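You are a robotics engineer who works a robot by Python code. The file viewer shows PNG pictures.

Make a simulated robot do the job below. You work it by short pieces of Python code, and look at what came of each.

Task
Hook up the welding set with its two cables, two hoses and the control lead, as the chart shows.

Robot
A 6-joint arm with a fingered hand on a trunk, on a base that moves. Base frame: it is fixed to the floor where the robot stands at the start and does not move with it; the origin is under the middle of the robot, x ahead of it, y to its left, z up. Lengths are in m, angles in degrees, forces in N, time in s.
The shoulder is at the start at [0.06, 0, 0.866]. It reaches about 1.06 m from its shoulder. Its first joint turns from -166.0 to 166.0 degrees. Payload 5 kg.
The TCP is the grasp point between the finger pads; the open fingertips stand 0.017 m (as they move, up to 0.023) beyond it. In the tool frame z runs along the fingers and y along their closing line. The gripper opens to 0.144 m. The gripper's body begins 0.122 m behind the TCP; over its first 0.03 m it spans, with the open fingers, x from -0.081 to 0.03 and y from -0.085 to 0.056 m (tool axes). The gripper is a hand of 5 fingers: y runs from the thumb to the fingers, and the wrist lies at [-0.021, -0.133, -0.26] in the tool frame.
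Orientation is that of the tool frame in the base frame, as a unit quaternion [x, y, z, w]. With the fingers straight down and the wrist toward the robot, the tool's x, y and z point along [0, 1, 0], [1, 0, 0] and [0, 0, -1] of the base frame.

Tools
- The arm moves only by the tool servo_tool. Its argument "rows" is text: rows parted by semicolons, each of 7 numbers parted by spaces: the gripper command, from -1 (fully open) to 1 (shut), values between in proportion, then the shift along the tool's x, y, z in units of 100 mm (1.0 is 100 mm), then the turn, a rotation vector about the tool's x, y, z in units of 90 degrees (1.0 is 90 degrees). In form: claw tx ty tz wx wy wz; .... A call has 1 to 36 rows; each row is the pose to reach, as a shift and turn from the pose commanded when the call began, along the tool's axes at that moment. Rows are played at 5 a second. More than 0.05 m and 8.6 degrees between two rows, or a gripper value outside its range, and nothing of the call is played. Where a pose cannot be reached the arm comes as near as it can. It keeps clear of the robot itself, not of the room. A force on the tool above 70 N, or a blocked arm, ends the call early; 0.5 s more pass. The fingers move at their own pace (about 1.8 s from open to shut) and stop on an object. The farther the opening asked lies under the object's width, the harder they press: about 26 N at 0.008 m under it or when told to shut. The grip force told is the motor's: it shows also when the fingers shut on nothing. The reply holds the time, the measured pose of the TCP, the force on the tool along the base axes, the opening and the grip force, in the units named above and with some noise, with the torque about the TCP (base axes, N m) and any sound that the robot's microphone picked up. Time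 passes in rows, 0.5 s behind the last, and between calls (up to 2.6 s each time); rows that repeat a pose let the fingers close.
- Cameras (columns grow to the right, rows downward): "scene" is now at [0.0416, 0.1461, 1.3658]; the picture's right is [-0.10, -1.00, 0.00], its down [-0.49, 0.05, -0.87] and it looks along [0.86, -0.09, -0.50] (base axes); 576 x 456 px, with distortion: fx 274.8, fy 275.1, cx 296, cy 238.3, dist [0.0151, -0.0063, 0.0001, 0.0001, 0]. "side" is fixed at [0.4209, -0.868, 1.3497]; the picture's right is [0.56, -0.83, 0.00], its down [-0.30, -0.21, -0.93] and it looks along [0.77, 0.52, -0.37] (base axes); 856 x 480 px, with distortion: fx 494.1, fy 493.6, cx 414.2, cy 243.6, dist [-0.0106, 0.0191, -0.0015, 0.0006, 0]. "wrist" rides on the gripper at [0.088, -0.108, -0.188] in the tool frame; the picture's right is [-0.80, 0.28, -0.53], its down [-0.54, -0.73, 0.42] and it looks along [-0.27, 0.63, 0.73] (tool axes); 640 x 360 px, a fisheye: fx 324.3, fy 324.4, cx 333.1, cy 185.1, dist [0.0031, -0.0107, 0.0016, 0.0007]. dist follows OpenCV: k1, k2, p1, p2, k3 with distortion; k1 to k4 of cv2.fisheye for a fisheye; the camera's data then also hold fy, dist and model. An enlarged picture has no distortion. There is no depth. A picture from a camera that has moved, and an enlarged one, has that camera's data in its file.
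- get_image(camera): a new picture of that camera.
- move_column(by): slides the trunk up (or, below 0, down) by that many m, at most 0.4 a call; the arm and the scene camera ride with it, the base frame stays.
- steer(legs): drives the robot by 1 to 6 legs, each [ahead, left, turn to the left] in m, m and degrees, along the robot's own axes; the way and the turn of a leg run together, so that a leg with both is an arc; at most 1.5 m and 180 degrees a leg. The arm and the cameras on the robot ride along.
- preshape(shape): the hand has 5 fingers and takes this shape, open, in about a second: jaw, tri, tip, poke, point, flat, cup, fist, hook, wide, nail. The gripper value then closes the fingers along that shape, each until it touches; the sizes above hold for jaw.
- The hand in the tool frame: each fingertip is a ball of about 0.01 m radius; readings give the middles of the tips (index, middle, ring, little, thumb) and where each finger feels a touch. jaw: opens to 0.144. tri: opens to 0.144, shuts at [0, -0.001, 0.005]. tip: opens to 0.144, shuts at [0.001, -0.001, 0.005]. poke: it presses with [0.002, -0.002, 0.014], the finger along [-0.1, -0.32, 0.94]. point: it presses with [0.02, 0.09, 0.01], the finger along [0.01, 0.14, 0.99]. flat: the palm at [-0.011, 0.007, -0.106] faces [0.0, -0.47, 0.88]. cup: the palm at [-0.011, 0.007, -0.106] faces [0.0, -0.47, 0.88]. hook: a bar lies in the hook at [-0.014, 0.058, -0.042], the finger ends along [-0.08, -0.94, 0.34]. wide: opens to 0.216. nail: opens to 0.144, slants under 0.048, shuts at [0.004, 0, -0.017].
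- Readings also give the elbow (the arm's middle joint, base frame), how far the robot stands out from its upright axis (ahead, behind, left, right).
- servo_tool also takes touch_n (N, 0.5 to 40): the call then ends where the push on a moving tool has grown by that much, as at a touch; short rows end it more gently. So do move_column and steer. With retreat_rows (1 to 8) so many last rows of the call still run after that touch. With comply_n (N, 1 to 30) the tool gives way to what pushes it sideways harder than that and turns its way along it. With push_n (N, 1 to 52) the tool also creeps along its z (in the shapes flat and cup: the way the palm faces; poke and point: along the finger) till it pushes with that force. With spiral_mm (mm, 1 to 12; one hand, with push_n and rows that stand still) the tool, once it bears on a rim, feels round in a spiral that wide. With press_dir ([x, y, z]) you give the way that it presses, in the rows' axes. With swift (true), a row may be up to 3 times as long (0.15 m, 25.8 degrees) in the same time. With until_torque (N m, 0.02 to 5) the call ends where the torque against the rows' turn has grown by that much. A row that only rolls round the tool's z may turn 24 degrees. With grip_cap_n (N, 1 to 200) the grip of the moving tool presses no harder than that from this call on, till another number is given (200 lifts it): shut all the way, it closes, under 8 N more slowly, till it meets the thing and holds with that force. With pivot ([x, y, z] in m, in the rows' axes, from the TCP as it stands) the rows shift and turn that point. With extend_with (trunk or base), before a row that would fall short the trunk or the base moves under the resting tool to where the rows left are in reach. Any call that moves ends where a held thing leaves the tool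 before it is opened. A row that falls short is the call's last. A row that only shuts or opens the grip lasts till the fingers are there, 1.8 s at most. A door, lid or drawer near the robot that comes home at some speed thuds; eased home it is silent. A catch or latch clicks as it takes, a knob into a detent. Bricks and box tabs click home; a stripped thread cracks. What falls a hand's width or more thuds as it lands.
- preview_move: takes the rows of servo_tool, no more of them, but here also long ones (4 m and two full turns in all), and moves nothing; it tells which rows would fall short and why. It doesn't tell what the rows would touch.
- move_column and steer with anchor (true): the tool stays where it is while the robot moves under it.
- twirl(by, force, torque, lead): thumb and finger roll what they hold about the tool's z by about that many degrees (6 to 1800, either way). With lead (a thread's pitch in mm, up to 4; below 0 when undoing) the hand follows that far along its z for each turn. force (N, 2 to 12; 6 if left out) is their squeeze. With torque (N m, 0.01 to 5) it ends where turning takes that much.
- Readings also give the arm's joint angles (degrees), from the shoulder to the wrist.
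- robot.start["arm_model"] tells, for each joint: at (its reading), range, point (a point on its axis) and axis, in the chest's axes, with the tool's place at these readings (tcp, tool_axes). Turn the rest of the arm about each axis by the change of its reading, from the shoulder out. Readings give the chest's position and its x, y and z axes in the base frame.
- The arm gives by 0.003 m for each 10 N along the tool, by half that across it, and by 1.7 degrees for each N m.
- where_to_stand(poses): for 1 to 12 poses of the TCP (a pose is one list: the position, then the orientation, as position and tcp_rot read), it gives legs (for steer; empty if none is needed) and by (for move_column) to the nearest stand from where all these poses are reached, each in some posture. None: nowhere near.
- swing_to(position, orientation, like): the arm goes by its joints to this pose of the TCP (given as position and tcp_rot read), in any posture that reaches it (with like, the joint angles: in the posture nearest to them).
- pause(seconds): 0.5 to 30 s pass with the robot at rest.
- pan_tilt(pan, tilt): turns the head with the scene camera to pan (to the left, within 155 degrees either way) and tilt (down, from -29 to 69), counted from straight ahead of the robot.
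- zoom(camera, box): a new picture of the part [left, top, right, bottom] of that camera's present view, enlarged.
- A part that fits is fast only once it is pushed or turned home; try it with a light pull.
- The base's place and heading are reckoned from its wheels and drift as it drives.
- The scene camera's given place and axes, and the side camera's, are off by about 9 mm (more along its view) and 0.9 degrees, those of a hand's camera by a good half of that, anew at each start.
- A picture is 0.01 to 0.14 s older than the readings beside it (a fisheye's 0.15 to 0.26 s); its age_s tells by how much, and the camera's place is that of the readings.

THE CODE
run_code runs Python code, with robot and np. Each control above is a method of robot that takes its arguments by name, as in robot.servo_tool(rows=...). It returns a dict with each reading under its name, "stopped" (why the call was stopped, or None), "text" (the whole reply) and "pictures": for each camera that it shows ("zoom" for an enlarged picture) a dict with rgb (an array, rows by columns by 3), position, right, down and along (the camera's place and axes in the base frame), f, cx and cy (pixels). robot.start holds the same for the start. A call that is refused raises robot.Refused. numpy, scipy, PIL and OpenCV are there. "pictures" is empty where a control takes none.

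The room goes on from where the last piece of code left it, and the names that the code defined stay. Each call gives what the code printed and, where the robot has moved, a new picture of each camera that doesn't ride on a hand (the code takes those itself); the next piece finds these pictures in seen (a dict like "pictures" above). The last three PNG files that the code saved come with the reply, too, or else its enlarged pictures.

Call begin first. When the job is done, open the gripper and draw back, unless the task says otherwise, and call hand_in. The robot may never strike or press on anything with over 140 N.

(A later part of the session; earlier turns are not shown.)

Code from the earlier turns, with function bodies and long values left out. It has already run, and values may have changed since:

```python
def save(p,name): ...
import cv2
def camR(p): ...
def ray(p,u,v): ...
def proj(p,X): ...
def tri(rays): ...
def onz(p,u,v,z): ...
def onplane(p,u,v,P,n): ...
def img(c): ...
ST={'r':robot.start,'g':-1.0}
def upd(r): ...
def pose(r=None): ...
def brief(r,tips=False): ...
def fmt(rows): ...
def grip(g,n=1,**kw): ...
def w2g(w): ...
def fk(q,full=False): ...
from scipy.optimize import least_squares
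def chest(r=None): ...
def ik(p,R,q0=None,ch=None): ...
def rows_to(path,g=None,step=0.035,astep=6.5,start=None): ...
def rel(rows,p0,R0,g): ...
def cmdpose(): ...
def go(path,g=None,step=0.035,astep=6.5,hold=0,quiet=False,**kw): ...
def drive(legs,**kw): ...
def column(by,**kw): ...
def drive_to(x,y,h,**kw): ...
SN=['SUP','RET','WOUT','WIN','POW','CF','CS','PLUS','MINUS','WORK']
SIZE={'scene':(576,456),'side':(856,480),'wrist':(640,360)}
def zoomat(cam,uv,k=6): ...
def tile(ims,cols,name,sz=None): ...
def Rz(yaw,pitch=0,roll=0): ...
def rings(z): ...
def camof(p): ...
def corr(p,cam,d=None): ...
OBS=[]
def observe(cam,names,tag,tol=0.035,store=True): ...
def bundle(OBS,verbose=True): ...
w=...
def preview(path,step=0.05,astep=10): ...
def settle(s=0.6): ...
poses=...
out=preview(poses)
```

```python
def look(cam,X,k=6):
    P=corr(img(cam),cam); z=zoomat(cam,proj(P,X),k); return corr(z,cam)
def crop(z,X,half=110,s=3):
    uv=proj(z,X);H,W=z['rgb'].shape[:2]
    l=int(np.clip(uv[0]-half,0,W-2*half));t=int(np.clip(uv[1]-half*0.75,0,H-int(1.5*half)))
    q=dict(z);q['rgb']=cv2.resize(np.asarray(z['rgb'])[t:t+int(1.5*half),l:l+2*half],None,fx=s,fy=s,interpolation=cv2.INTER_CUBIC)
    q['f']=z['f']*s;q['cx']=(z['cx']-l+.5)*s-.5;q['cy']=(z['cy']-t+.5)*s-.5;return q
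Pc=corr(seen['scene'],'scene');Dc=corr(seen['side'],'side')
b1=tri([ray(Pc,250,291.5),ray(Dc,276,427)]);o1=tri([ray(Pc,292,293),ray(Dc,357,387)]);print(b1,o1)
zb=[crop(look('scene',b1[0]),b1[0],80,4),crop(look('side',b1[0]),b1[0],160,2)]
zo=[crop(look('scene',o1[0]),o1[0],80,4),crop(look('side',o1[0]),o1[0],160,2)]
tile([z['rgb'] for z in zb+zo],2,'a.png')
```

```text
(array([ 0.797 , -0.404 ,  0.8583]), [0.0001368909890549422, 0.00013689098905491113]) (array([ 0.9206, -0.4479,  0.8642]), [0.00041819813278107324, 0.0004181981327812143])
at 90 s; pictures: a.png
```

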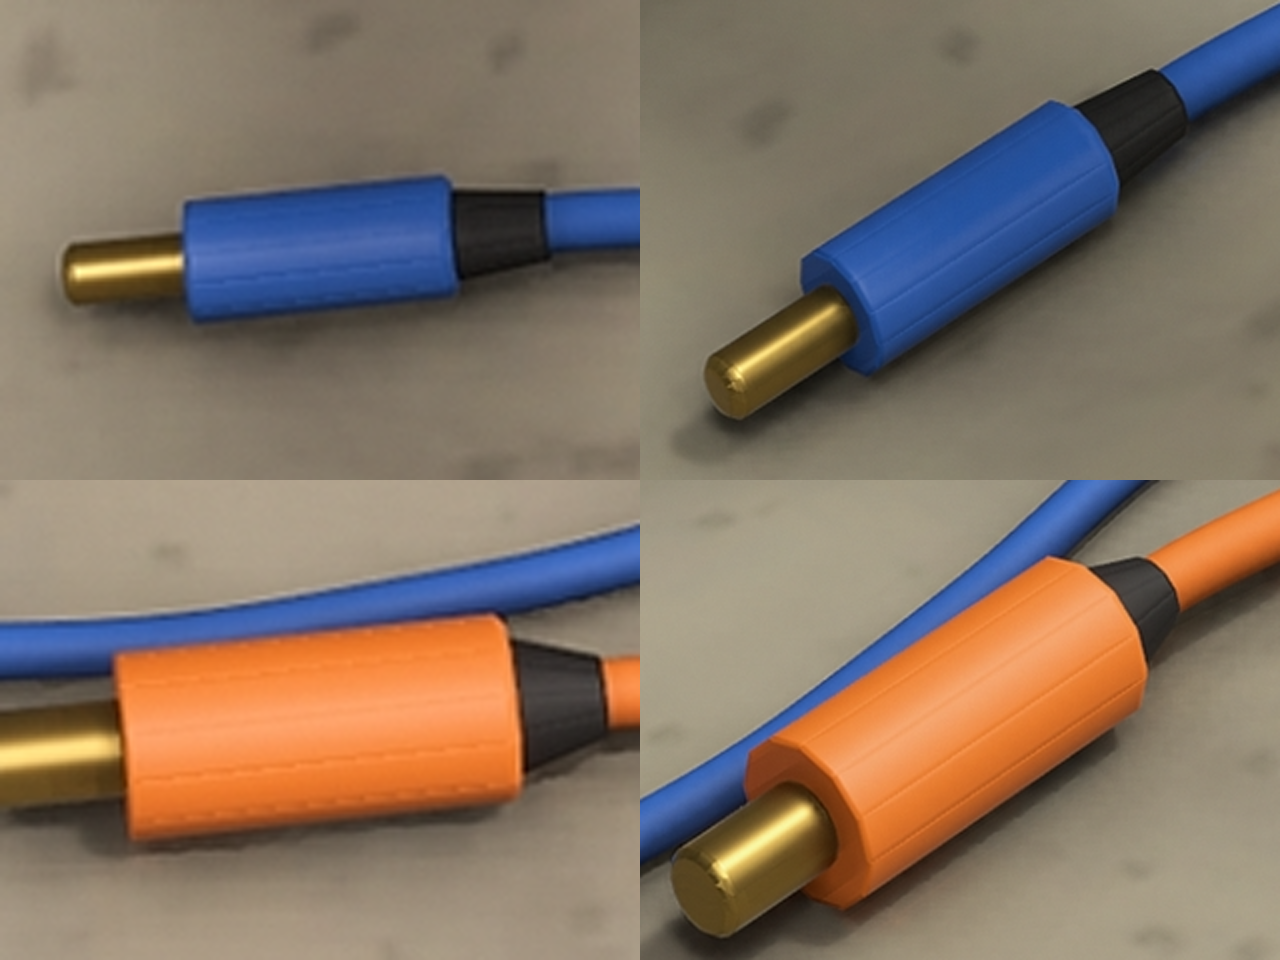

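```python
tip=tri([ray(zb[0],66,274),ray(zb[1],84,388)]);fr=tri([ray(zb[0],189,261),ray(zb[1],193,312)]);print(tip,fr,np.linalg.norm(tip[0]-fr[0]))
h=fr[0][2];sc=((fr[0]-zb[0]['position'])@zb[0]['along'])/zb[0]['f']
print('len',np.linalg.norm(onz(zb[0],453,236,h)-onz(zb[0],189,261,h)),'cone',np.linalg.norm(onz(zb[0],453,236,h)-onz(zb[0],547,225,h)),'dia',123*sc,'pin',63*sc,'cable',60*sc)
fo=tri([ray(zo[0],122,267),ray(zo[1],170,342)]);print(fo);h=fo[0][2];sc=((fo[0]-zo[0]['position'])@zo[0]['along'])/zo[0]['f']
print('len',np.linalg.norm(onz(zo[0],515,226,h)-onz(zo[0],122,267,h)),'dia',186*sc,'pin',98*sc,'pinlen',np.linalg.norm(onz(zo[1],61,414,h)-fo[0]))
# plug model: F = centre of the body's front face, a = unit axis toward the pin
PM={'hose':dict(r=0.009,L=0.04,rp=0.0045,Lp=0.018),'cable':dict(r=0.013,L=0.055,rp=0.0065,Lp=0.02),'ctl':dict(r=0.011,L=0.045,rp=0.0055,Lp=0.018)}
def basis(a):
    t=np.array([0,0,1.]) if abs(a[2])<0.9 else np.array([1.,0,0]); e1=np.cross(a,t);e1/=np.linalg.norm(e1);return e1,np.cross(a,e1)
def model_pts(F,a,m,C):
    """silhouette points and outward 3D normals, with part labels"""
    w=C-F;w-=a*(w@a);dist=np.linalg.norm(w);w/=dist;s=np.cross(a,w);P=[];N=[];K=[]
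    front=(C-F)@a>0
    for part,r,t0,t1,n in(('body',m['r'],-m['L']+.002,-.002,14),('pin',m['rp'],.002,m['Lp']-.002,10)):
        k=r/dist
        for sg in(1,-1):
            nn=w*k+sg*s*np.sqrt(1-k*k)
            for t in np.linspace(t0,t1,n): P.append(F+a*t+nn*r);N.append(nn);K.append(part)
    for part,r,t,dr in(('tip',m['rp']-0.0005,m['Lp'],1),('face',m['r']-0.0003,0,1),('rear',m['r']-0.0003,-m['L'],-1)):
        far=((C-(F+a*t))@a)*dr>0
        for th in np.radians(np.linspace(-65,65,11)):
            nn=(-w if far else w)*np.cos(th)+s*np.sin(th)
            if part=='face' and far and abs(np.sin(th))*r<m['rp']+0.001: continue
            if part=='rear' and far: continue
            P.append(F+a*t+nn*r);tang=np.cross(a,nn);v=C-P[-1];n2=np.cross(tang,v);n2/=np.linalg.norm(n2);n2*=np.sign(n2@a*dr);N.append(n2);K.append(part)
    return np.array(P),np.array(N),np.array(K)
def overlay(z,F,a,m,extra=None):
    im=np.ascontiguousarray(z['rgb']).copy();P,N,K=model_pts(F,a,m,z['position'])
    for u in proj(z,P): cv2.circle(im,(int(round(u[0]*8)),int(round(u[1]*8))),12,(0,255,0),-1,cv2.LINE_AA,3)
    for X in (extra or []):
        u=proj(z,X);cv2.drawMarker(im,(int(round(u[0])),int(round(u[1]))),(255,0,255),cv2.MARKER_CROSS,14,1)
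    return im
from scipy.ndimage import map_coordinates
def fitplug(zs,F,a,m,rng=(0.003,0.002,0.0012,0.0008),parts=('body','pin','tip','face','rear'),free=(),zfix=None,prior=None):
    F=np.array(F,float);a=np.array(a,float)/np.linalg.norm(a);m=dict(m)
    ims=[cv2.GaussianBlur(np.sqrt(np.asarray(z['rgb']).astype(np.float32)+4),(0,0),1.0) for z in zs]
    for R_ in rng:
        obs=[]
        for z,im in zip(zs,ims):
            P,N,K=model_pts(F,a,m,z['position']);U=proj(z,P);V=proj(z,P+N*1e-3)-U;s=np.linalg.norm(V,axis=1);V/=s[:,None]
            ts=np.linspace(-R_,R_,41)*1000
            S=U[:,None]+V[:,None]*(ts[None,:,None]*s[:,None,None])
            prof=np.stack([map_coordinates(im[...,c],[S[...,1],S[...,0]],order=1,mode='nearest') for c in range(3)],-1)
            d=np.gradient(prof,axis=1)/(ts[1]-ts[0]);mu=d.mean(2,keepdims=True);G=np.sqrt(0.3*mu[...,0]**2*3+((d-mu)**2).sum(2)*2)
            G=G*np.exp(-0.5*(ts/(R_*1000*1.0))**2);j=G.argmax(1);gm=G.max(1)
            ok=np.isin(K,parts)&(j>0)&(j<40)&(gm>1.2)&(U[:,0]>2)&(U[:,1]>2)&(U[:,0]<im.shape[1]-3)&(U[:,1]<im.shape[0]-3)
            obs.append((S[np.arange(len(j)),j],V,s,ok,len(P)))
        e1,e2=basis(a)
        def un(x):
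            aa=a+e1*x[3]/30+e2*x[4]/30;mm=dict(m)
            for i,k in enumerate(free): mm[k]=m[k]+x[5+i]/1000
            return F+x[:3]/1000,aa/np.linalg.norm(aa),mm
        def f(x):
            FF,aa,mm=un(x);res=[]
            for z,(E,V,s,ok,n) in zip(zs,obs):
                P,_,_=model_pts(FF,aa,mm,z['position'])
                if len(P)!=n: res+=list(np.full(ok.sum(),1.0));continue
                res+=list((((proj(z,P)-E)*V).sum(1)/s)[ok])
            if zfix is not None: res+=[(FF[2]-zfix)*1000]*10+[aa[2]*20]*10
            if prior is not None: res+=list(prior(FF,aa))
            return np.r_[res,x*0.02]
        s_=least_squares(f,np.zeros(5+len(free)),loss='cauchy',f_scale=max(0.15,R_*1000/6),diff_step=None)
        F,a,m=un(s_.x)
    res=s_.fun
    return F,a,m,(len(res),float(np.mean(np.abs(res)<0.3)))
a=(tip[0]-fr[0]);a/=np.linalg.norm(a)
Fb,ab,mb,q=fitplug(zb,fr[0],a,PM['hose'],free=('r','L','rp','Lp'));print(Fb,ab,mb,q)
Fo,ao,mo,q=fitplug(zo,fo[0],a,PM['cable'],free=('r','L','rp','Lp'));print(Fo,ao,mo,q)
tile([overlay(z,Fb,ab,mb) for z in zb]+[overlay(z,Fo,ao,mo) for z in zo],2,'a.png')
```

```text
(array([ 0.7643, -0.4023,  0.8614]), [0.0002477062657398075, 0.000247706265739492]) (array([ 0.7797, -0.4028,  0.8602]), [0.0006195305489290391, 0.0006195305489289345]) 0.015479157316216572
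len 0.03382903615821987 cone 0.012111016579185275 dia 0.015863264431031532 pin 0.00812508665979664 cable 0.007738177771234894
(array([ 0.8951, -0.4447,  0.864 ]), [0.0003421059181899979, 0.000342105918190065])
len 0.05045820464213534 dia 0.02366764637896965 pin 0.012470050242682934 pinlen 0.01780707924480101
[ 0.7799 -0.4036  0.8605] [-0.9959  0.0381  0.0816] {'r': np.float64(0.00788968003353596), 'L': np.float64(0.03988442234568679), 'rp': np.float64(0.003776340405355811), 'Lp': np.float64(0.01781912194989447)} (117, 0.5726495726495726)
[ 0.8952 -0.4454  0.865 ] [-0.9955  0.0604  0.0729] {'r': np.float64(0.011661380480957068), 'L': np.float64(0.0547749815674028), 'rp': np.float64(0.006149948406941653), 'Lp': np.float64(0.0196268478677634)} (129, 0.6744186046511628)
at 90 s; pictures: a.png
```

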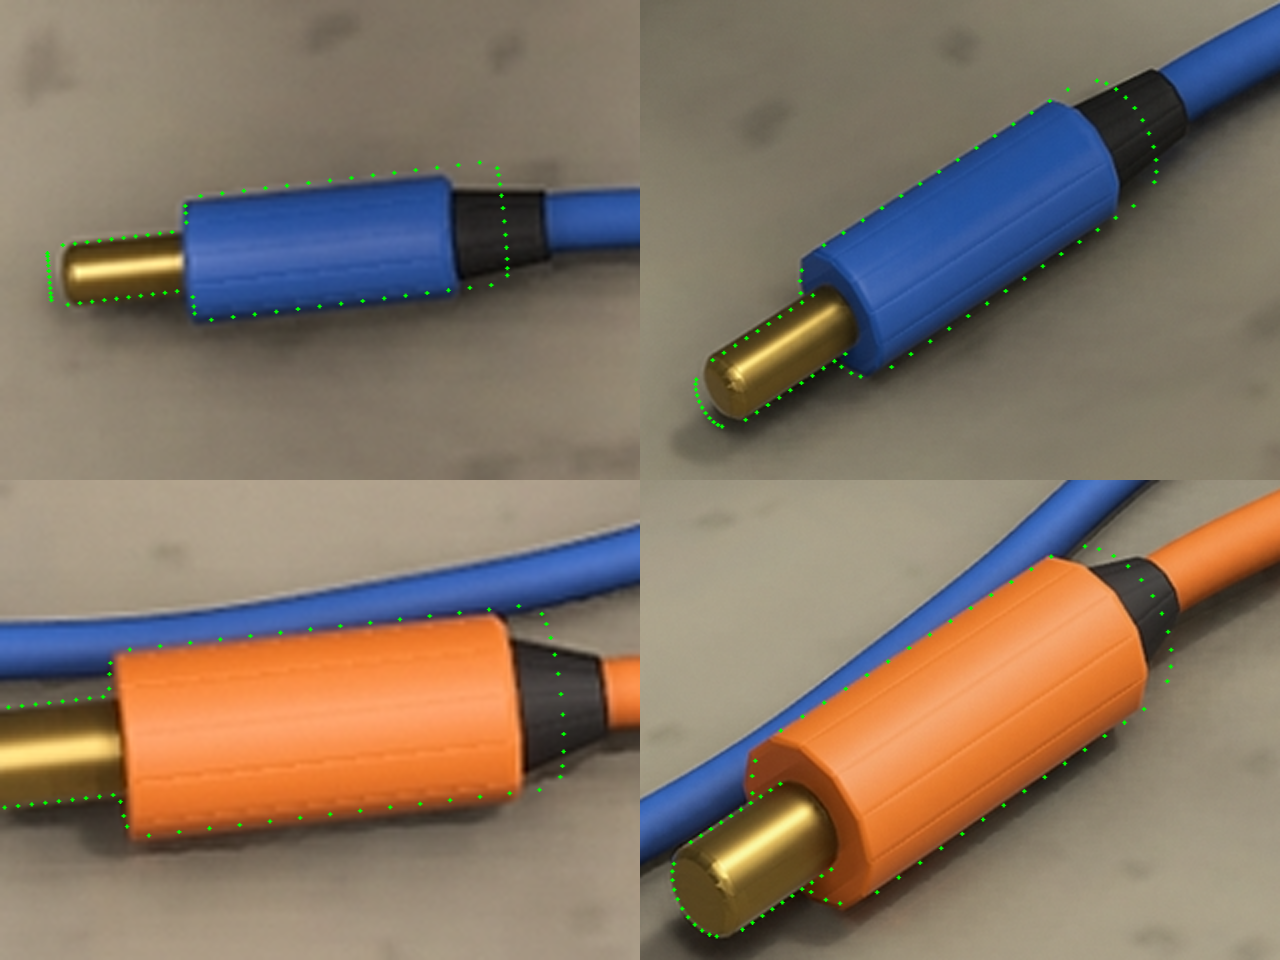

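```python
PM['hose']=dict(r=0.0079,L=0.034,rp=0.004,Lp=0.016);PM['cable']=dict(r=0.0118,L=0.05,rp=0.006,Lp=0.018)
Fb,ab,_,q=fitplug(zb,Fb,ab,PM['hose']);print(Fb,ab,q)
Fo,ao,_,q=fitplug(zo,Fo,ao,PM['cable']);print(Fo,ao,q)
ZT=0.850
def exact(p,R,n=1,**kw):
    for i in range(n):
        settle(0.5); ST['cmd']=pose(); r=go((p,R),quiet=True,**kw)
    r=settle(0.6); print('err',(pose()[0]-p)*1000,np.degrees((pose()[1].inv()*R).as_rotvec()).round(2)); return r
def grasp_pose(F,a,back,pitch=12,h=0.0):
    yaw=np.degrees(np.arctan2(a[1],a[0]));R=Rz(yaw,pitch);ah=np.array([a[0],a[1],0]);ah/=np.linalg.norm(ah)
    tipc=np.array(F)-ah*back;tipc[2]=ZT+0.0125+h
    return tipc-R.apply([0,-0.0005,0.005]),R
pg,Rg=grasp_pose(Fb,ab,0.025)
path=[([1.0,-0.44,1.12],Rz(140,12)),(pg+[0,0,0.2],Rg),(pg+[0,0,0.05],Rg)]
print(preview(path+[(pg,Rg)])['text'])
go(path,g=w2g(0.04));exact(pg+[0,0,0.05],Rg)
zs=[crop(look(c,Fb),Fb,h,s) for c,h,s in(('scene',160,2),('side',320,1),('wrist',320,1))]
F,a,_,q=fitplug(zs,Fb,ab,PM['hose']);print(F,a,q)
tile([overlay(z,F,a,PM['hose']) for z in zs]+[img('wrist')['rgb']],2,'a.png')
```

```text
[ 0.7797 -0.4039  0.861 ] [-0.9953  0.0557  0.0792] (152, 0.6842105263157895)
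[ 0.8948 -0.4443  0.8639] [-0.9943  0.1016  0.0329] (143, 0.6573426573426573)
every row is in reach
fingertips at the last pose, as now bent (base frame): [[0.793, -0.366, 0.867], [0.816, -0.369, 0.862], [0.854, -0.415, 0.938], [0.871, -0.418, 0.944], [0.801, -0.438, 0.866]]
position: [0.8033, -0.4014, 0.9197] | tcp_rot: [0.03, 0.994, 0.003, -0.108] | wrist_force: [0.1, -0.7, -0.3] | torque: [0.0, -0.03, 0.01] | grip_width: 0.0388 | grasp_force: 0.1 | joint angles: [-20.8, 6.8, 0.0, 124.6, 3.4, 11.4, 9.9] | stopped: None
    joints allow a turn about the tool's z of: [0.0, 0.0]
err [ 0.4971 -1.3217  0.9093] [-0.25  0.17  0.3 ]
[ 0.7797 -0.4026  0.8592] [-0.9931  0.073   0.0916] (134, 0.7388059701492538)
at 97 s; pictures: scene, side, a.png
```

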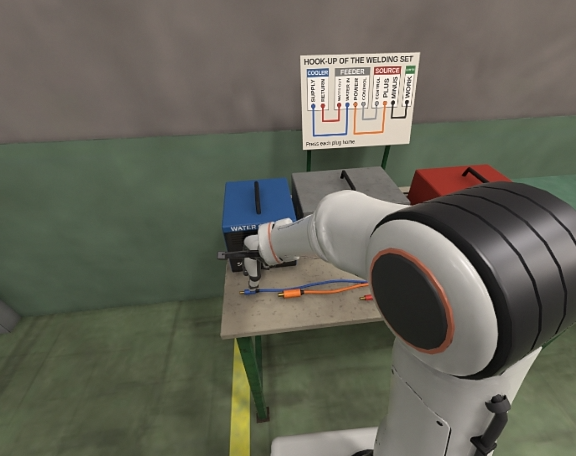

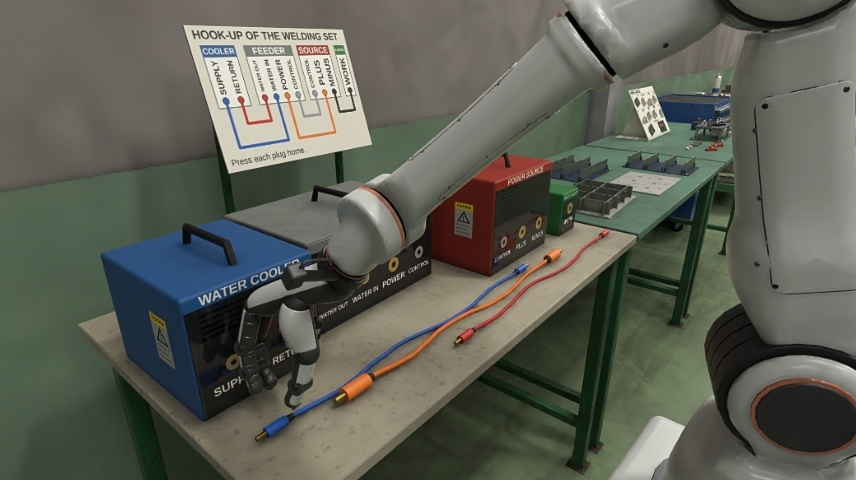

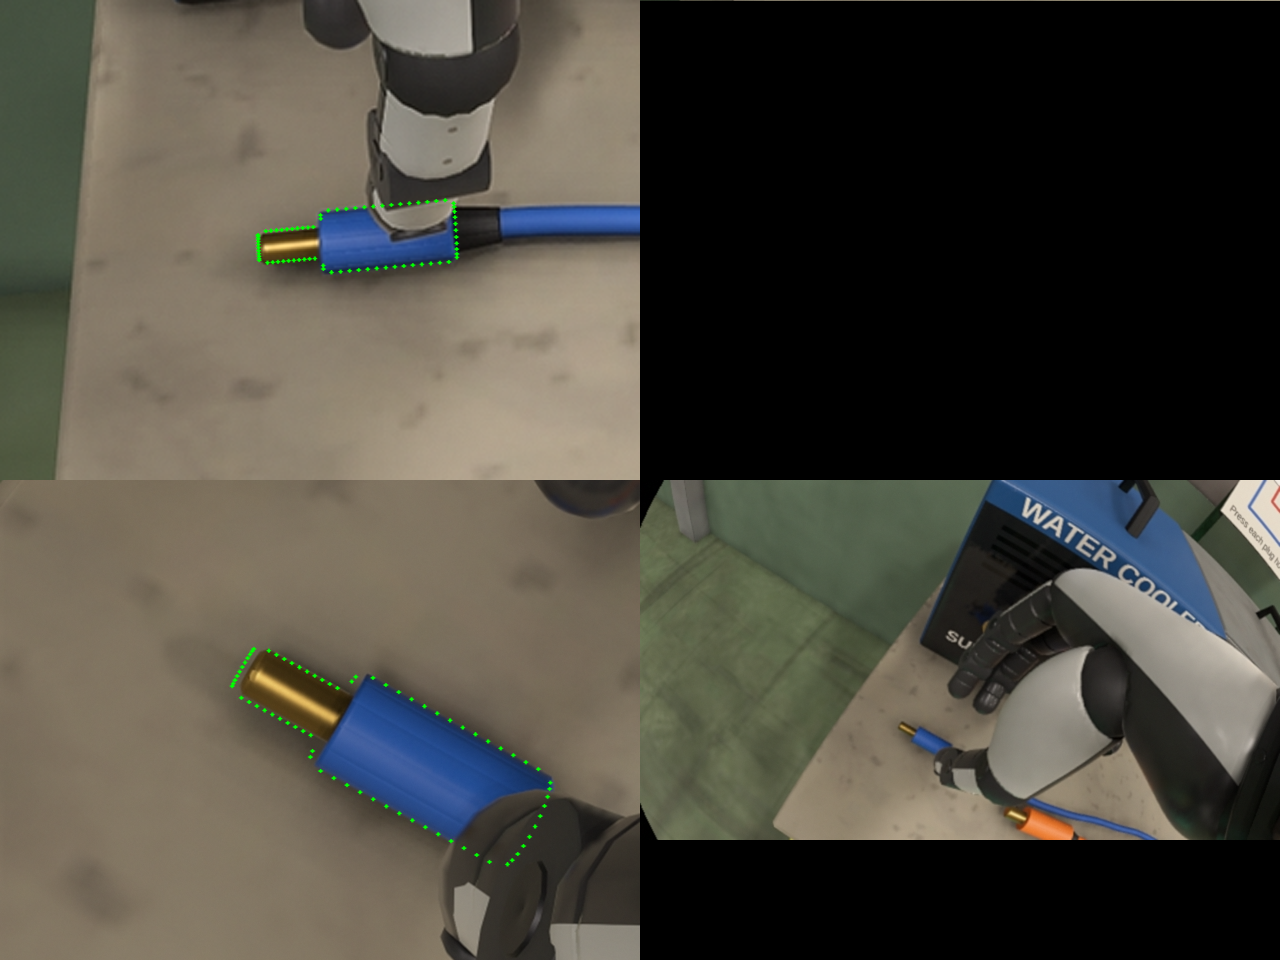

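```python
def crop(z,X,half=110,s=3):
    uv=proj(z,X);H,W=z['rgb'].shape[:2];hw=min(2*half,W);hh=min(int(1.5*half),H)
    l=int(np.clip(uv[0]-hw/2,0,W-hw));t=int(np.clip(uv[1]-hh/2,0,H-hh))
    q=dict(z);q['rgb']=cv2.resize(np.asarray(z['rgb'])[t:t+hh,l:l+hw],None,fx=s,fy=s,interpolation=cv2.INTER_CUBIC)
    q['f']=z['f']*s;q['cx']=(z['cx']-l+.5)*s-.5;q['cy']=(z['cy']-t+.5)*s-.5;return q
def view(cam,X,width=0.14):
    """640x480 view centred on X, about `width` m across, re-aimed at X"""
    P=corr(img(cam),cam);d=np.array(X)-P['position'];dist=np.linalg.norm(d);d/=dist
    W,H=SIZE[cam];px=P['f']*width/dist*1.25;k=float(np.clip(W/px,1.5,6 if cam!='wrist' else 6))
    if cam=='side': k=float(np.clip(H/(px*0.8),1.5,6))
    z=corr(zoomat(cam,proj(P,X),k),cam)
    up=np.array(z['down']);rt=np.cross(up,d);rt/=np.linalg.norm(rt);dn=np.cross(d,rt)
    q=dict(position=z['position'],right=rt,down=dn,along=d,f=640*dist/width,cx=319.5,cy=239.5)
    K=lambda p:np.array([[p['f'],0,p['cx']],[0,p['f'],p['cy']],[0,0,1.]])
    Hm=K(q)@camR(q).T@camR(z)@np.linalg.inv(K(z))
    q['rgb']=cv2.warpPerspective(np.asarray(z['rgb']),Hm,(640,480),flags=cv2.INTER_CUBIC,borderMode=cv2.BORDER_REPLICATE);q['cam']=cam;return q
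def views(X,cams=('scene','side','wrist'),width=0.14): return [view(c,X,width) for c in cams]
pg,Rg=grasp_pose(F,(a+ab)/2,0.025)
go((pg+[0,0,0.012],Rg),step=0.015,quiet=True);settle()
r=go((pg+[0,0,-0.008],Rg),step=0.002,touch_n=2.5);r=settle();brief(r,True);print(pg)
tile([z['rgb'] for z in views(F-a*0.015)],2,'a.png')
```

```text
position: [0.8065, -0.4042, 0.8701] | tcp_rot: [0.029, 0.994, 0.002, -0.104] | wrist_force: [-0.2, -0.6, 1.3] | torque: [0.07, -0.04, 0.0] | grip_width: 0.0388 | grasp_force: 0.1 | joint angles: [-20.6, 12.0, 0.0, 126.5, 13.4, 3.6, 3.3] | stopped: stopped in row 7: the force on the tool changed by as much as was asked; the commanded pose now lies on the row's line, as far along as the tool got
    touch: [-, [-0.0179, 0.0271, 0.0168], -, -, -]
    joints allow a turn about the tool's z of: [0.0, 0.0]
    stopped in row 7: the force on the tool changed by as much as was asked; the commanded pose now lies on the row's line, as far along as the tool got
position: [0.8065, -0.4043, 0.8703] | tcp_rot: [0.029, 0.994, 0.001, -0.104] | wrist_force: [0.3, -0.6, 1.6] | torque: [0.03, 0.0, 0.04] | grip_width: 0.0392 | grasp_force: 0.0 | joint angles: [-20.6, 12.0, 0.0, 126.5, 13.3, 3.6, 3.3] | stopped: None
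    mean force: [0.05, -0.11, 1.47]
    fingertips: [[0.0127, 0.0297, 0.0062], [-0.0116, 0.0301, 0.0062], [-0.0346, -0.0102, -0.0791], [-0.0522, -0.0123, -0.0886], [-0.0005, -0.0311, 0.0038]]
    touch: [-, [-0.0178, 0.0269, 0.0172], -, -, -]
[ 0.8057 -0.4038  0.8674]
at 101 s; pictures: scene, side, a.png
```

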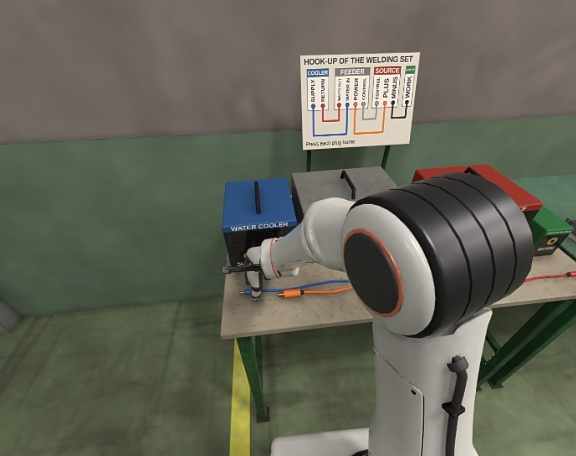

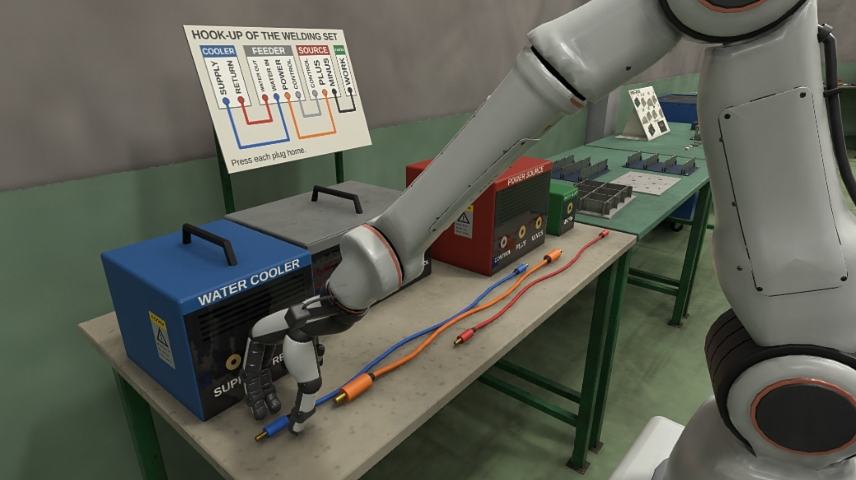

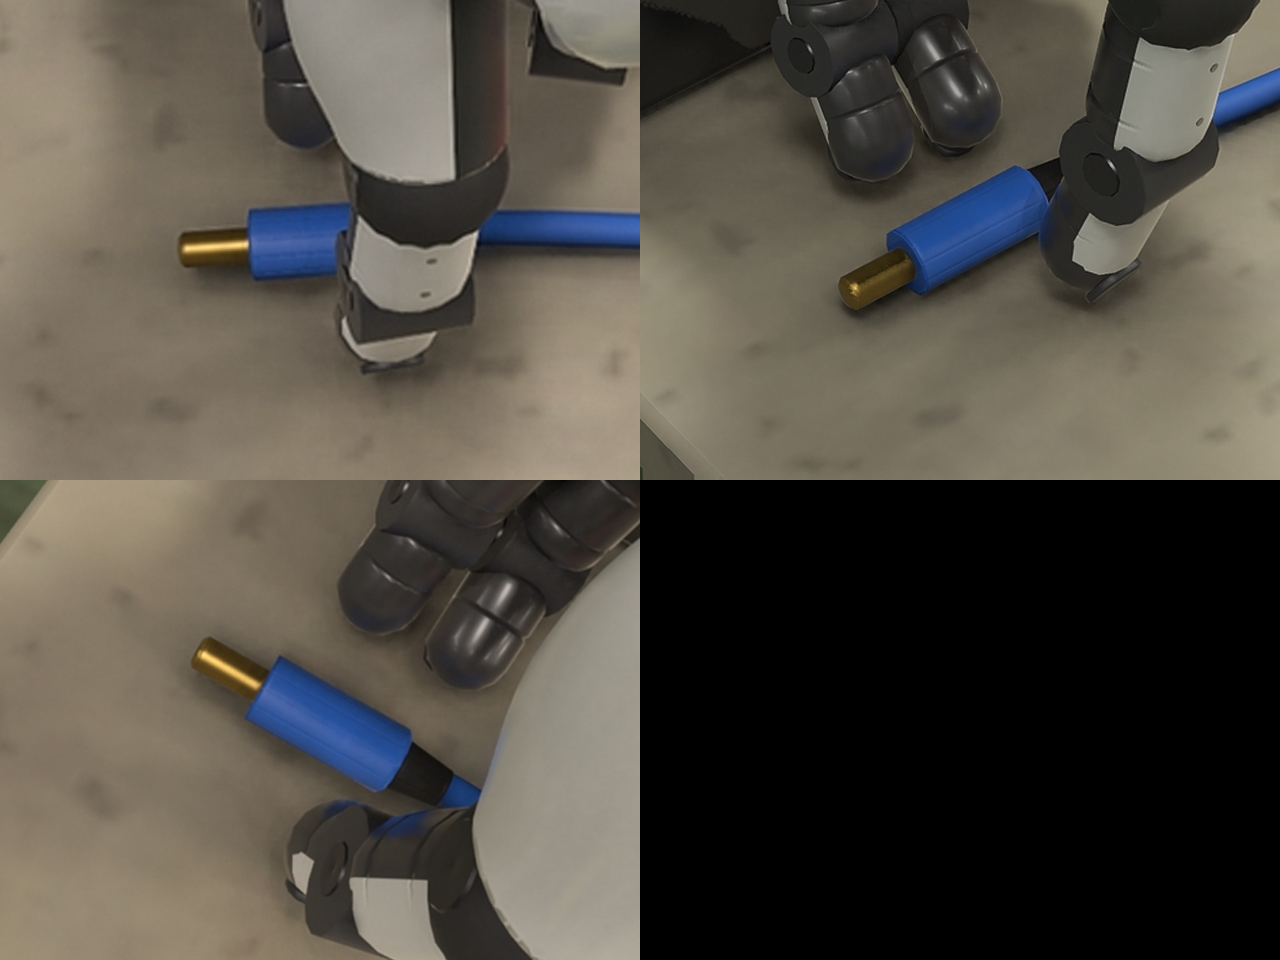

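```python
def shift(d,g=None,step=0.002,hold=0,rot=None,quiet=True,**kw):
    """relative move in base axes from the commanded pose"""
    if g is not None: ST['g']=g
    p0,R0=cmdpose();known=ST['cmd'] is not None
    r=go((p0+np.array(d),R0 if rot is None else rot*R0),step=step,hold=hold,quiet=quiet,**kw)
    return r
r=shift([0,0,-0.002],hold=2);brief(r,True)
r=grip(w2g(0.024),2);brief(r,True)
r=grip(1,3,grip_cap_n=12);brief(r,True)
tile([z['rgb'] for z in views(F-a*0.015)],2,'a.png')
```

```text
position: [0.8068, -0.4035, 0.8692] | tcp_rot: [0.029, 0.994, 0.003, -0.104] | wrist_force: [0.5, -0.9, 3.8] | torque: [0.09, -0.02, 0.03] | grip_width: 0.0402 | grasp_force: 0.1 | joint angles: [-20.6, 12.1, 0.0, 126.6, 13.7, 3.3, 3.0] | stopped: None
    mean force: [-0.73, 0.25, 3.2]
    fingertips: [[0.0127, 0.0297, 0.0062], [-0.0117, 0.0307, 0.005], [-0.0346, -0.0102, -0.0791], [-0.0522, -0.0123, -0.0886], [-0.0005, -0.0311, 0.0038]]
    touch: [-, [-0.018, 0.0275, 0.0168], -, -, -]
    joints allow a turn about the tool's z of: [0.0, 0.0]
position: [0.807, -0.404, 0.8687] | tcp_rot: [0.03, 0.994, 0.002, -0.103] | wrist_force: [-0.9, 0.0, 2.1] | torque: [0.02, -0.03, -0.02] | grip_width: 0.0233 | grasp_force: 0.0 | joint angles: [-20.6, 12.1, 0.0, 126.6, 13.6, 3.4, 3.1] | stopped: None
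    mean force: [-0.34, 0.51, 2.41]
    fingertips: [[0.0133, 0.0249, 0.0059], [-0.0118, 0.0209, 0.0058], [-0.0355, -0.01, -0.08], [-0.0522, -0.0123, -0.0886], [-0.0008, -0.0278, 0.0055]]
    touch: [-, [-0.0184, 0.0172, 0.0159], -, -, -]
    joints allow a turn about the tool's z of: [0.0, 0.0]
position: [0.806, -0.4035, 0.8712] | tcp_rot: [0.03, 0.994, 0.002, -0.104] | wrist_force: [0.0, 0.5, 4.2] | torque: [0.01, 0.04, -0.03] | grip_width: 0.0037 | grasp_force: 5.3 | joint angles: [-20.6, 12.0, 0.0, 126.5, 13.8, 3.5, 2.9] | stopped: None
    mean force: [0.24, 0.37, 3.65]
    fingertips: [[0.0132, 0.0117, 0.0064], [-0.0133, 0.0122, 0.0054], [-0.0363, -0.0104, -0.0846], [-0.0522, -0.0108, -0.0924], [-0.0002, -0.0152, 0.0054]]
    touch: [[0.0105, 0.0049, 0.0115], [-0.0063, 0.0066, 0.0094], -, -, [-0.0012, -0.008, 0.0089]]
    joints allow a turn about the tool's z of: [0.0, 0.0]
at 105 s; pictures: scene, side, a.png
```

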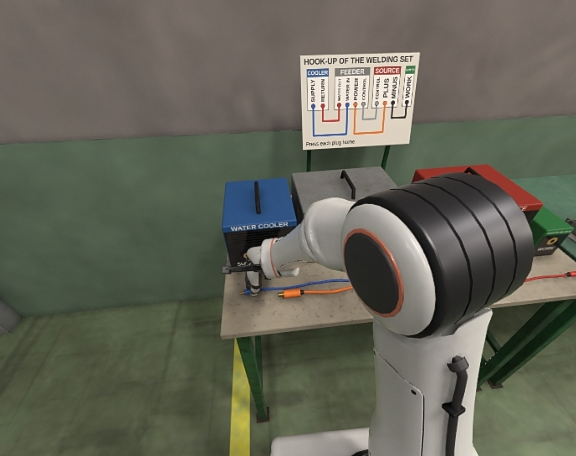

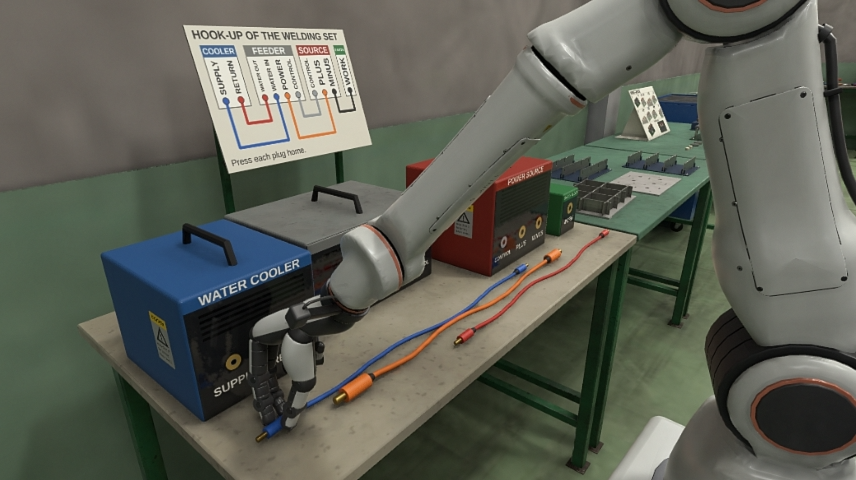

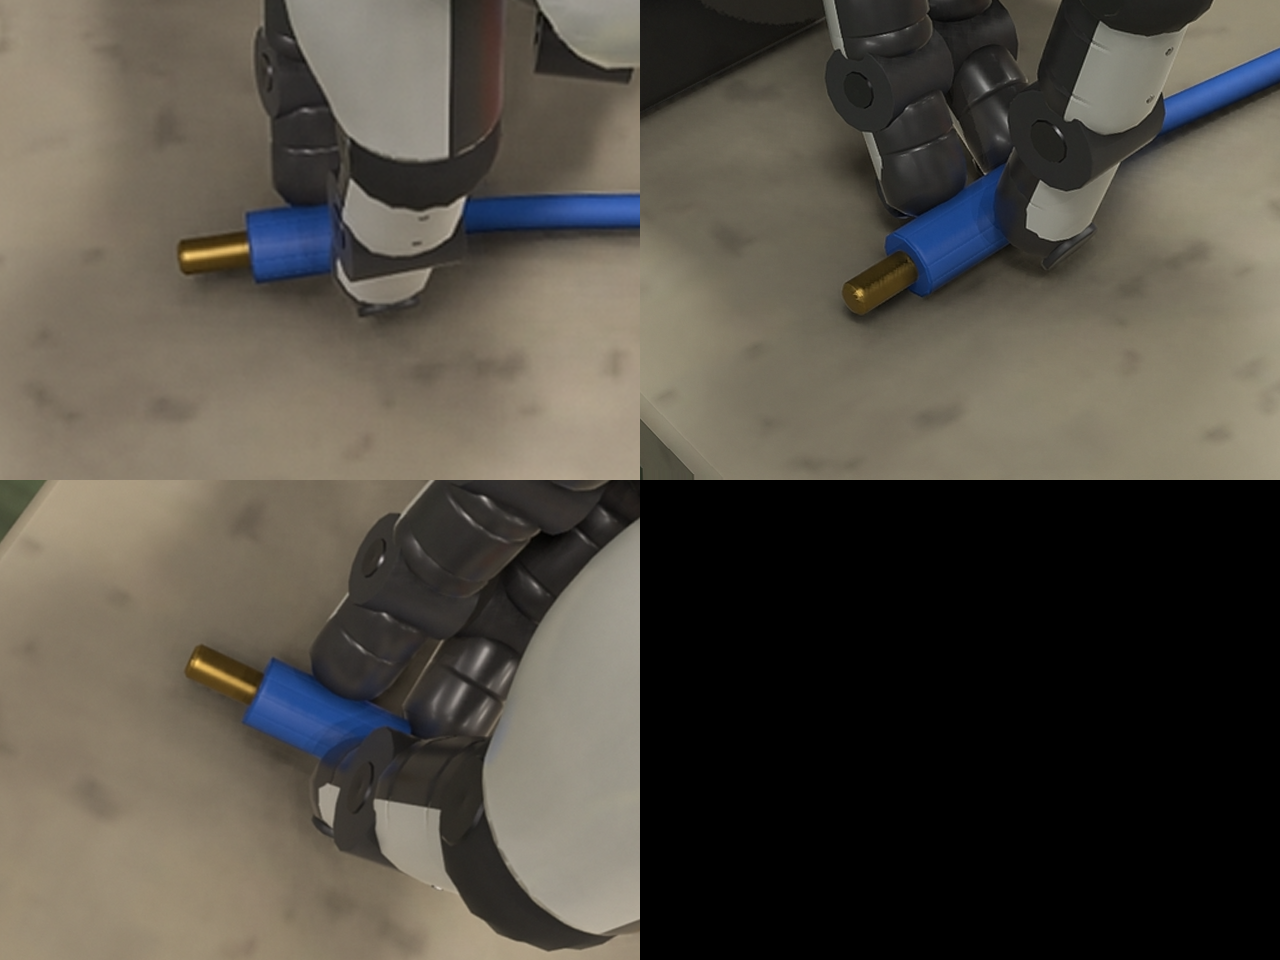

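```python
r=grip(1,3,grip_cap_n=26);brief(r,True)
ST['cmd']=None
r=shift([0,0,0.014],step=0.003,hold=3);r=settle();brief(r,True)
tile([z['rgb'] for z in views(F-a*0.015+[0,0,0.01])],2,'a.png')
```

```text
position: [0.806, -0.4035, 0.8712] | tcp_rot: [0.03, 0.994, 0.002, -0.104] | wrist_force: [0.6, 0.3, 4.5] | torque: [0.03, 0.07, -0.02] | grip_width: 0.0036 | grasp_force: 4.7 | joint angles: [-20.6, 12.0, 0.0, 126.5, 13.8, 3.5, 2.9] | stopped: None
    mean force: [1.06, 0.21, 3.96]
    fingertips: [[0.0132, 0.0117, 0.0064], [-0.012, 0.0121, 0.0051], [-0.0346, -0.0108, -0.084], [-0.0521, -0.0098, -0.0921], [-0.0002, -0.0152, 0.0054]]
    touch: [[0.0111, 0.0049, 0.0108], [-0.0061, 0.0063, 0.0087], -, -, [-0.0013, -0.0082, 0.0093]]
    joints allow a turn about the tool's z of: [0.0, 0.0]
position: [0.805, -0.4052, 0.8811] | tcp_rot: [0.028, 0.994, 0.001, -0.104] | wrist_force: [0.0, 1.0, 0.3] | torque: [0.02, -0.02, -0.01] | grip_width: 0.0003 | grasp_force: 10.5 | joint angles: [-20.8, 10.6, 0.0, 126.4, 6.8, 5.3, 9.2] | stopped: None
    mean force: [0.01, 0.75, 0.44]
    fingertips: [[0.0129, 0.0056, 0.0057], [-0.0119, 0.0063, 0.0047], [-0.0345, -0.0091, -0.0865], [-0.051, -0.0096, -0.094], [0.0001, -0.0052, 0.0042]]
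at 108 s; pictures: scene, side, a.png
```

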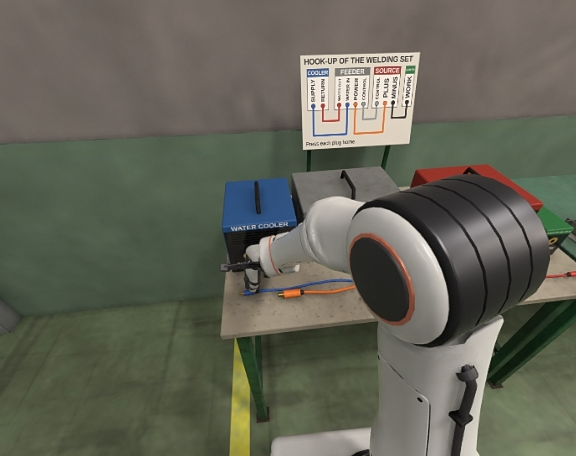

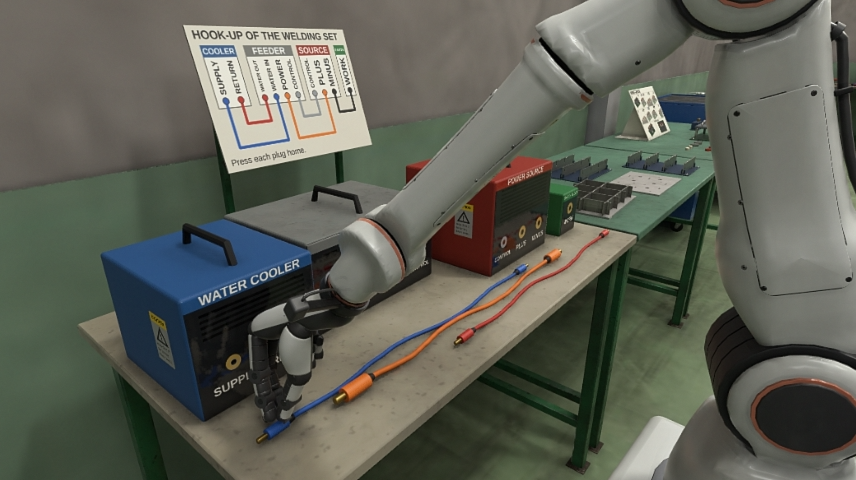

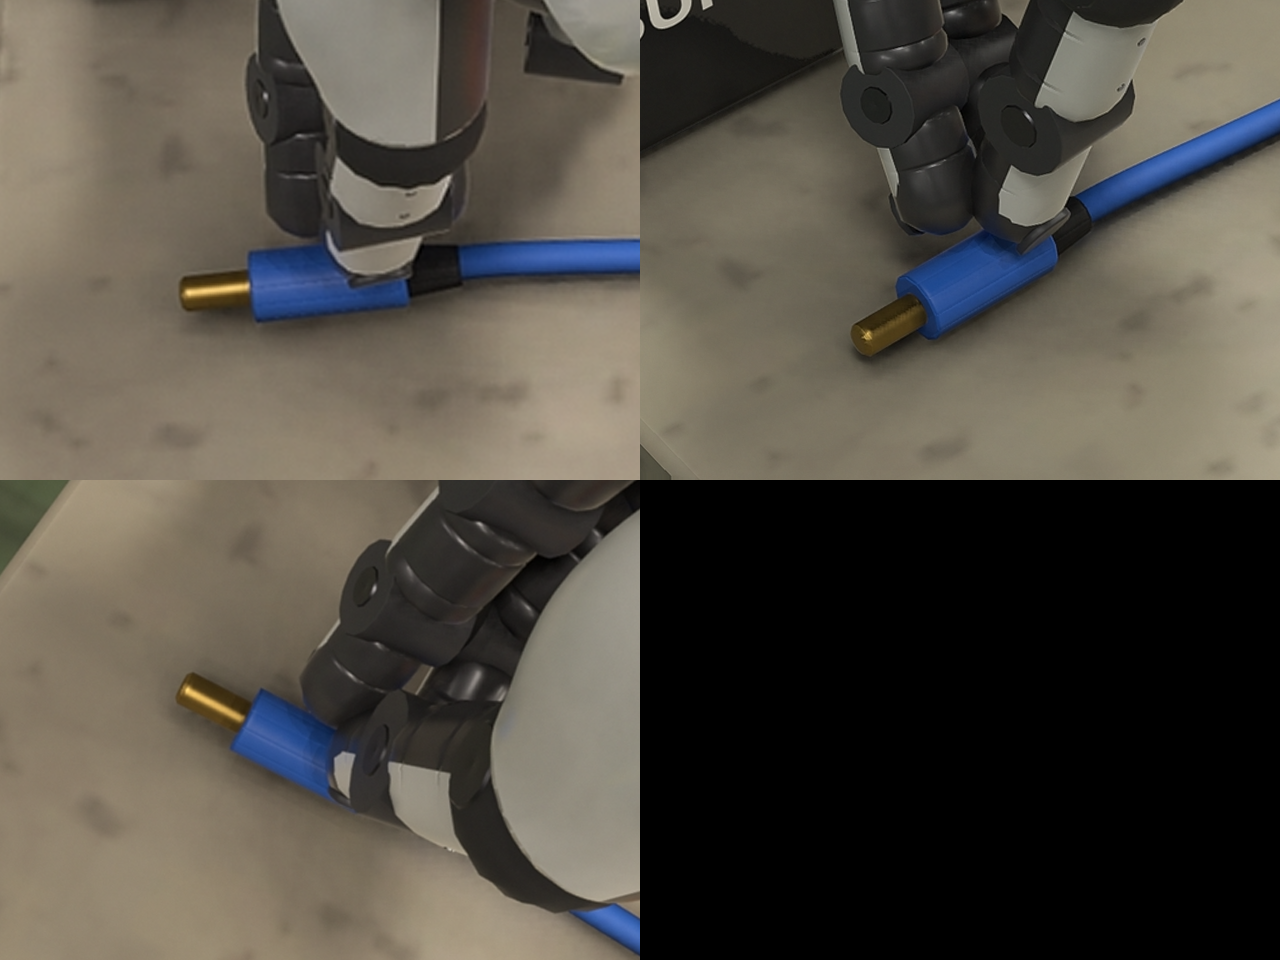

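```python
ST['cmd']=None
go((pg+[0,0,0.07],Rz(178,0)),quiet=True)
upd(robot.preshape(shape='nail'));r=grip(w2g(0.016),2,grip_cap_n=200);r=settle();brief(r,True)
def toolgrid(z,y=0.0,xs=(-0.02,0,0.02,0.03),zs=(0,-0.02,-0.05,-0.1,-0.15)):
    p,R=pose();im=np.ascontiguousarray(z['rgb']).copy()
    for x in xs:
        U=proj(z,p+R.apply([[x,y,zs[0]],[x,y,zs[-1]]]));cv2.line(im,tuple(U[0].round().astype(int).tolist()),tuple(U[1].round().astype(int).tolist()),(0,255,0),1)
    for zz in zs:
        U=proj(z,p+R.apply([[xs[0],y,zz],[xs[-1],y,zz]]));cv2.line(im,tuple(U[0].round().astype(int).tolist()),tuple(U[1].round().astype(int).tolist()),(0,255,0),1)
    return im
p,R=pose();zs=views(p+[0,0,0.07],('scene','side'),0.3)
tile([toolgrid(zs[0],0.03),zs[1]['rgb']]+[z['rgb'] for z in views(p+[0,0,0.02],('side','wrist'),0.14)],2,'a.png')
```

```text
position: [0.8051, -0.4034, 0.9367] | tcp_rot: [0.02, 1.0, -0.001, -0.002] | wrist_force: [-0.5, 0.1, -0.3] | torque: [0.01, -0.01, -0.01] | grip_width: 0.0155 | grasp_force: 0.0 | joint angles: [-27.2, 6.3, 0.0, 120.7, -39.7, 24.2, 41.7] | stopped: None
    mean force: [-0.37, 0.1, 0.22]
    fingertips: [[0.0045, 0.0176, -0.0165], [-0.0118, -0.0059, -0.0664], [-0.0358, -0.0095, -0.0778], [-0.0522, -0.0128, -0.0879], [0.003, -0.0195, -0.0176]]
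at 114 s; pictures: scene, side, a.png
```

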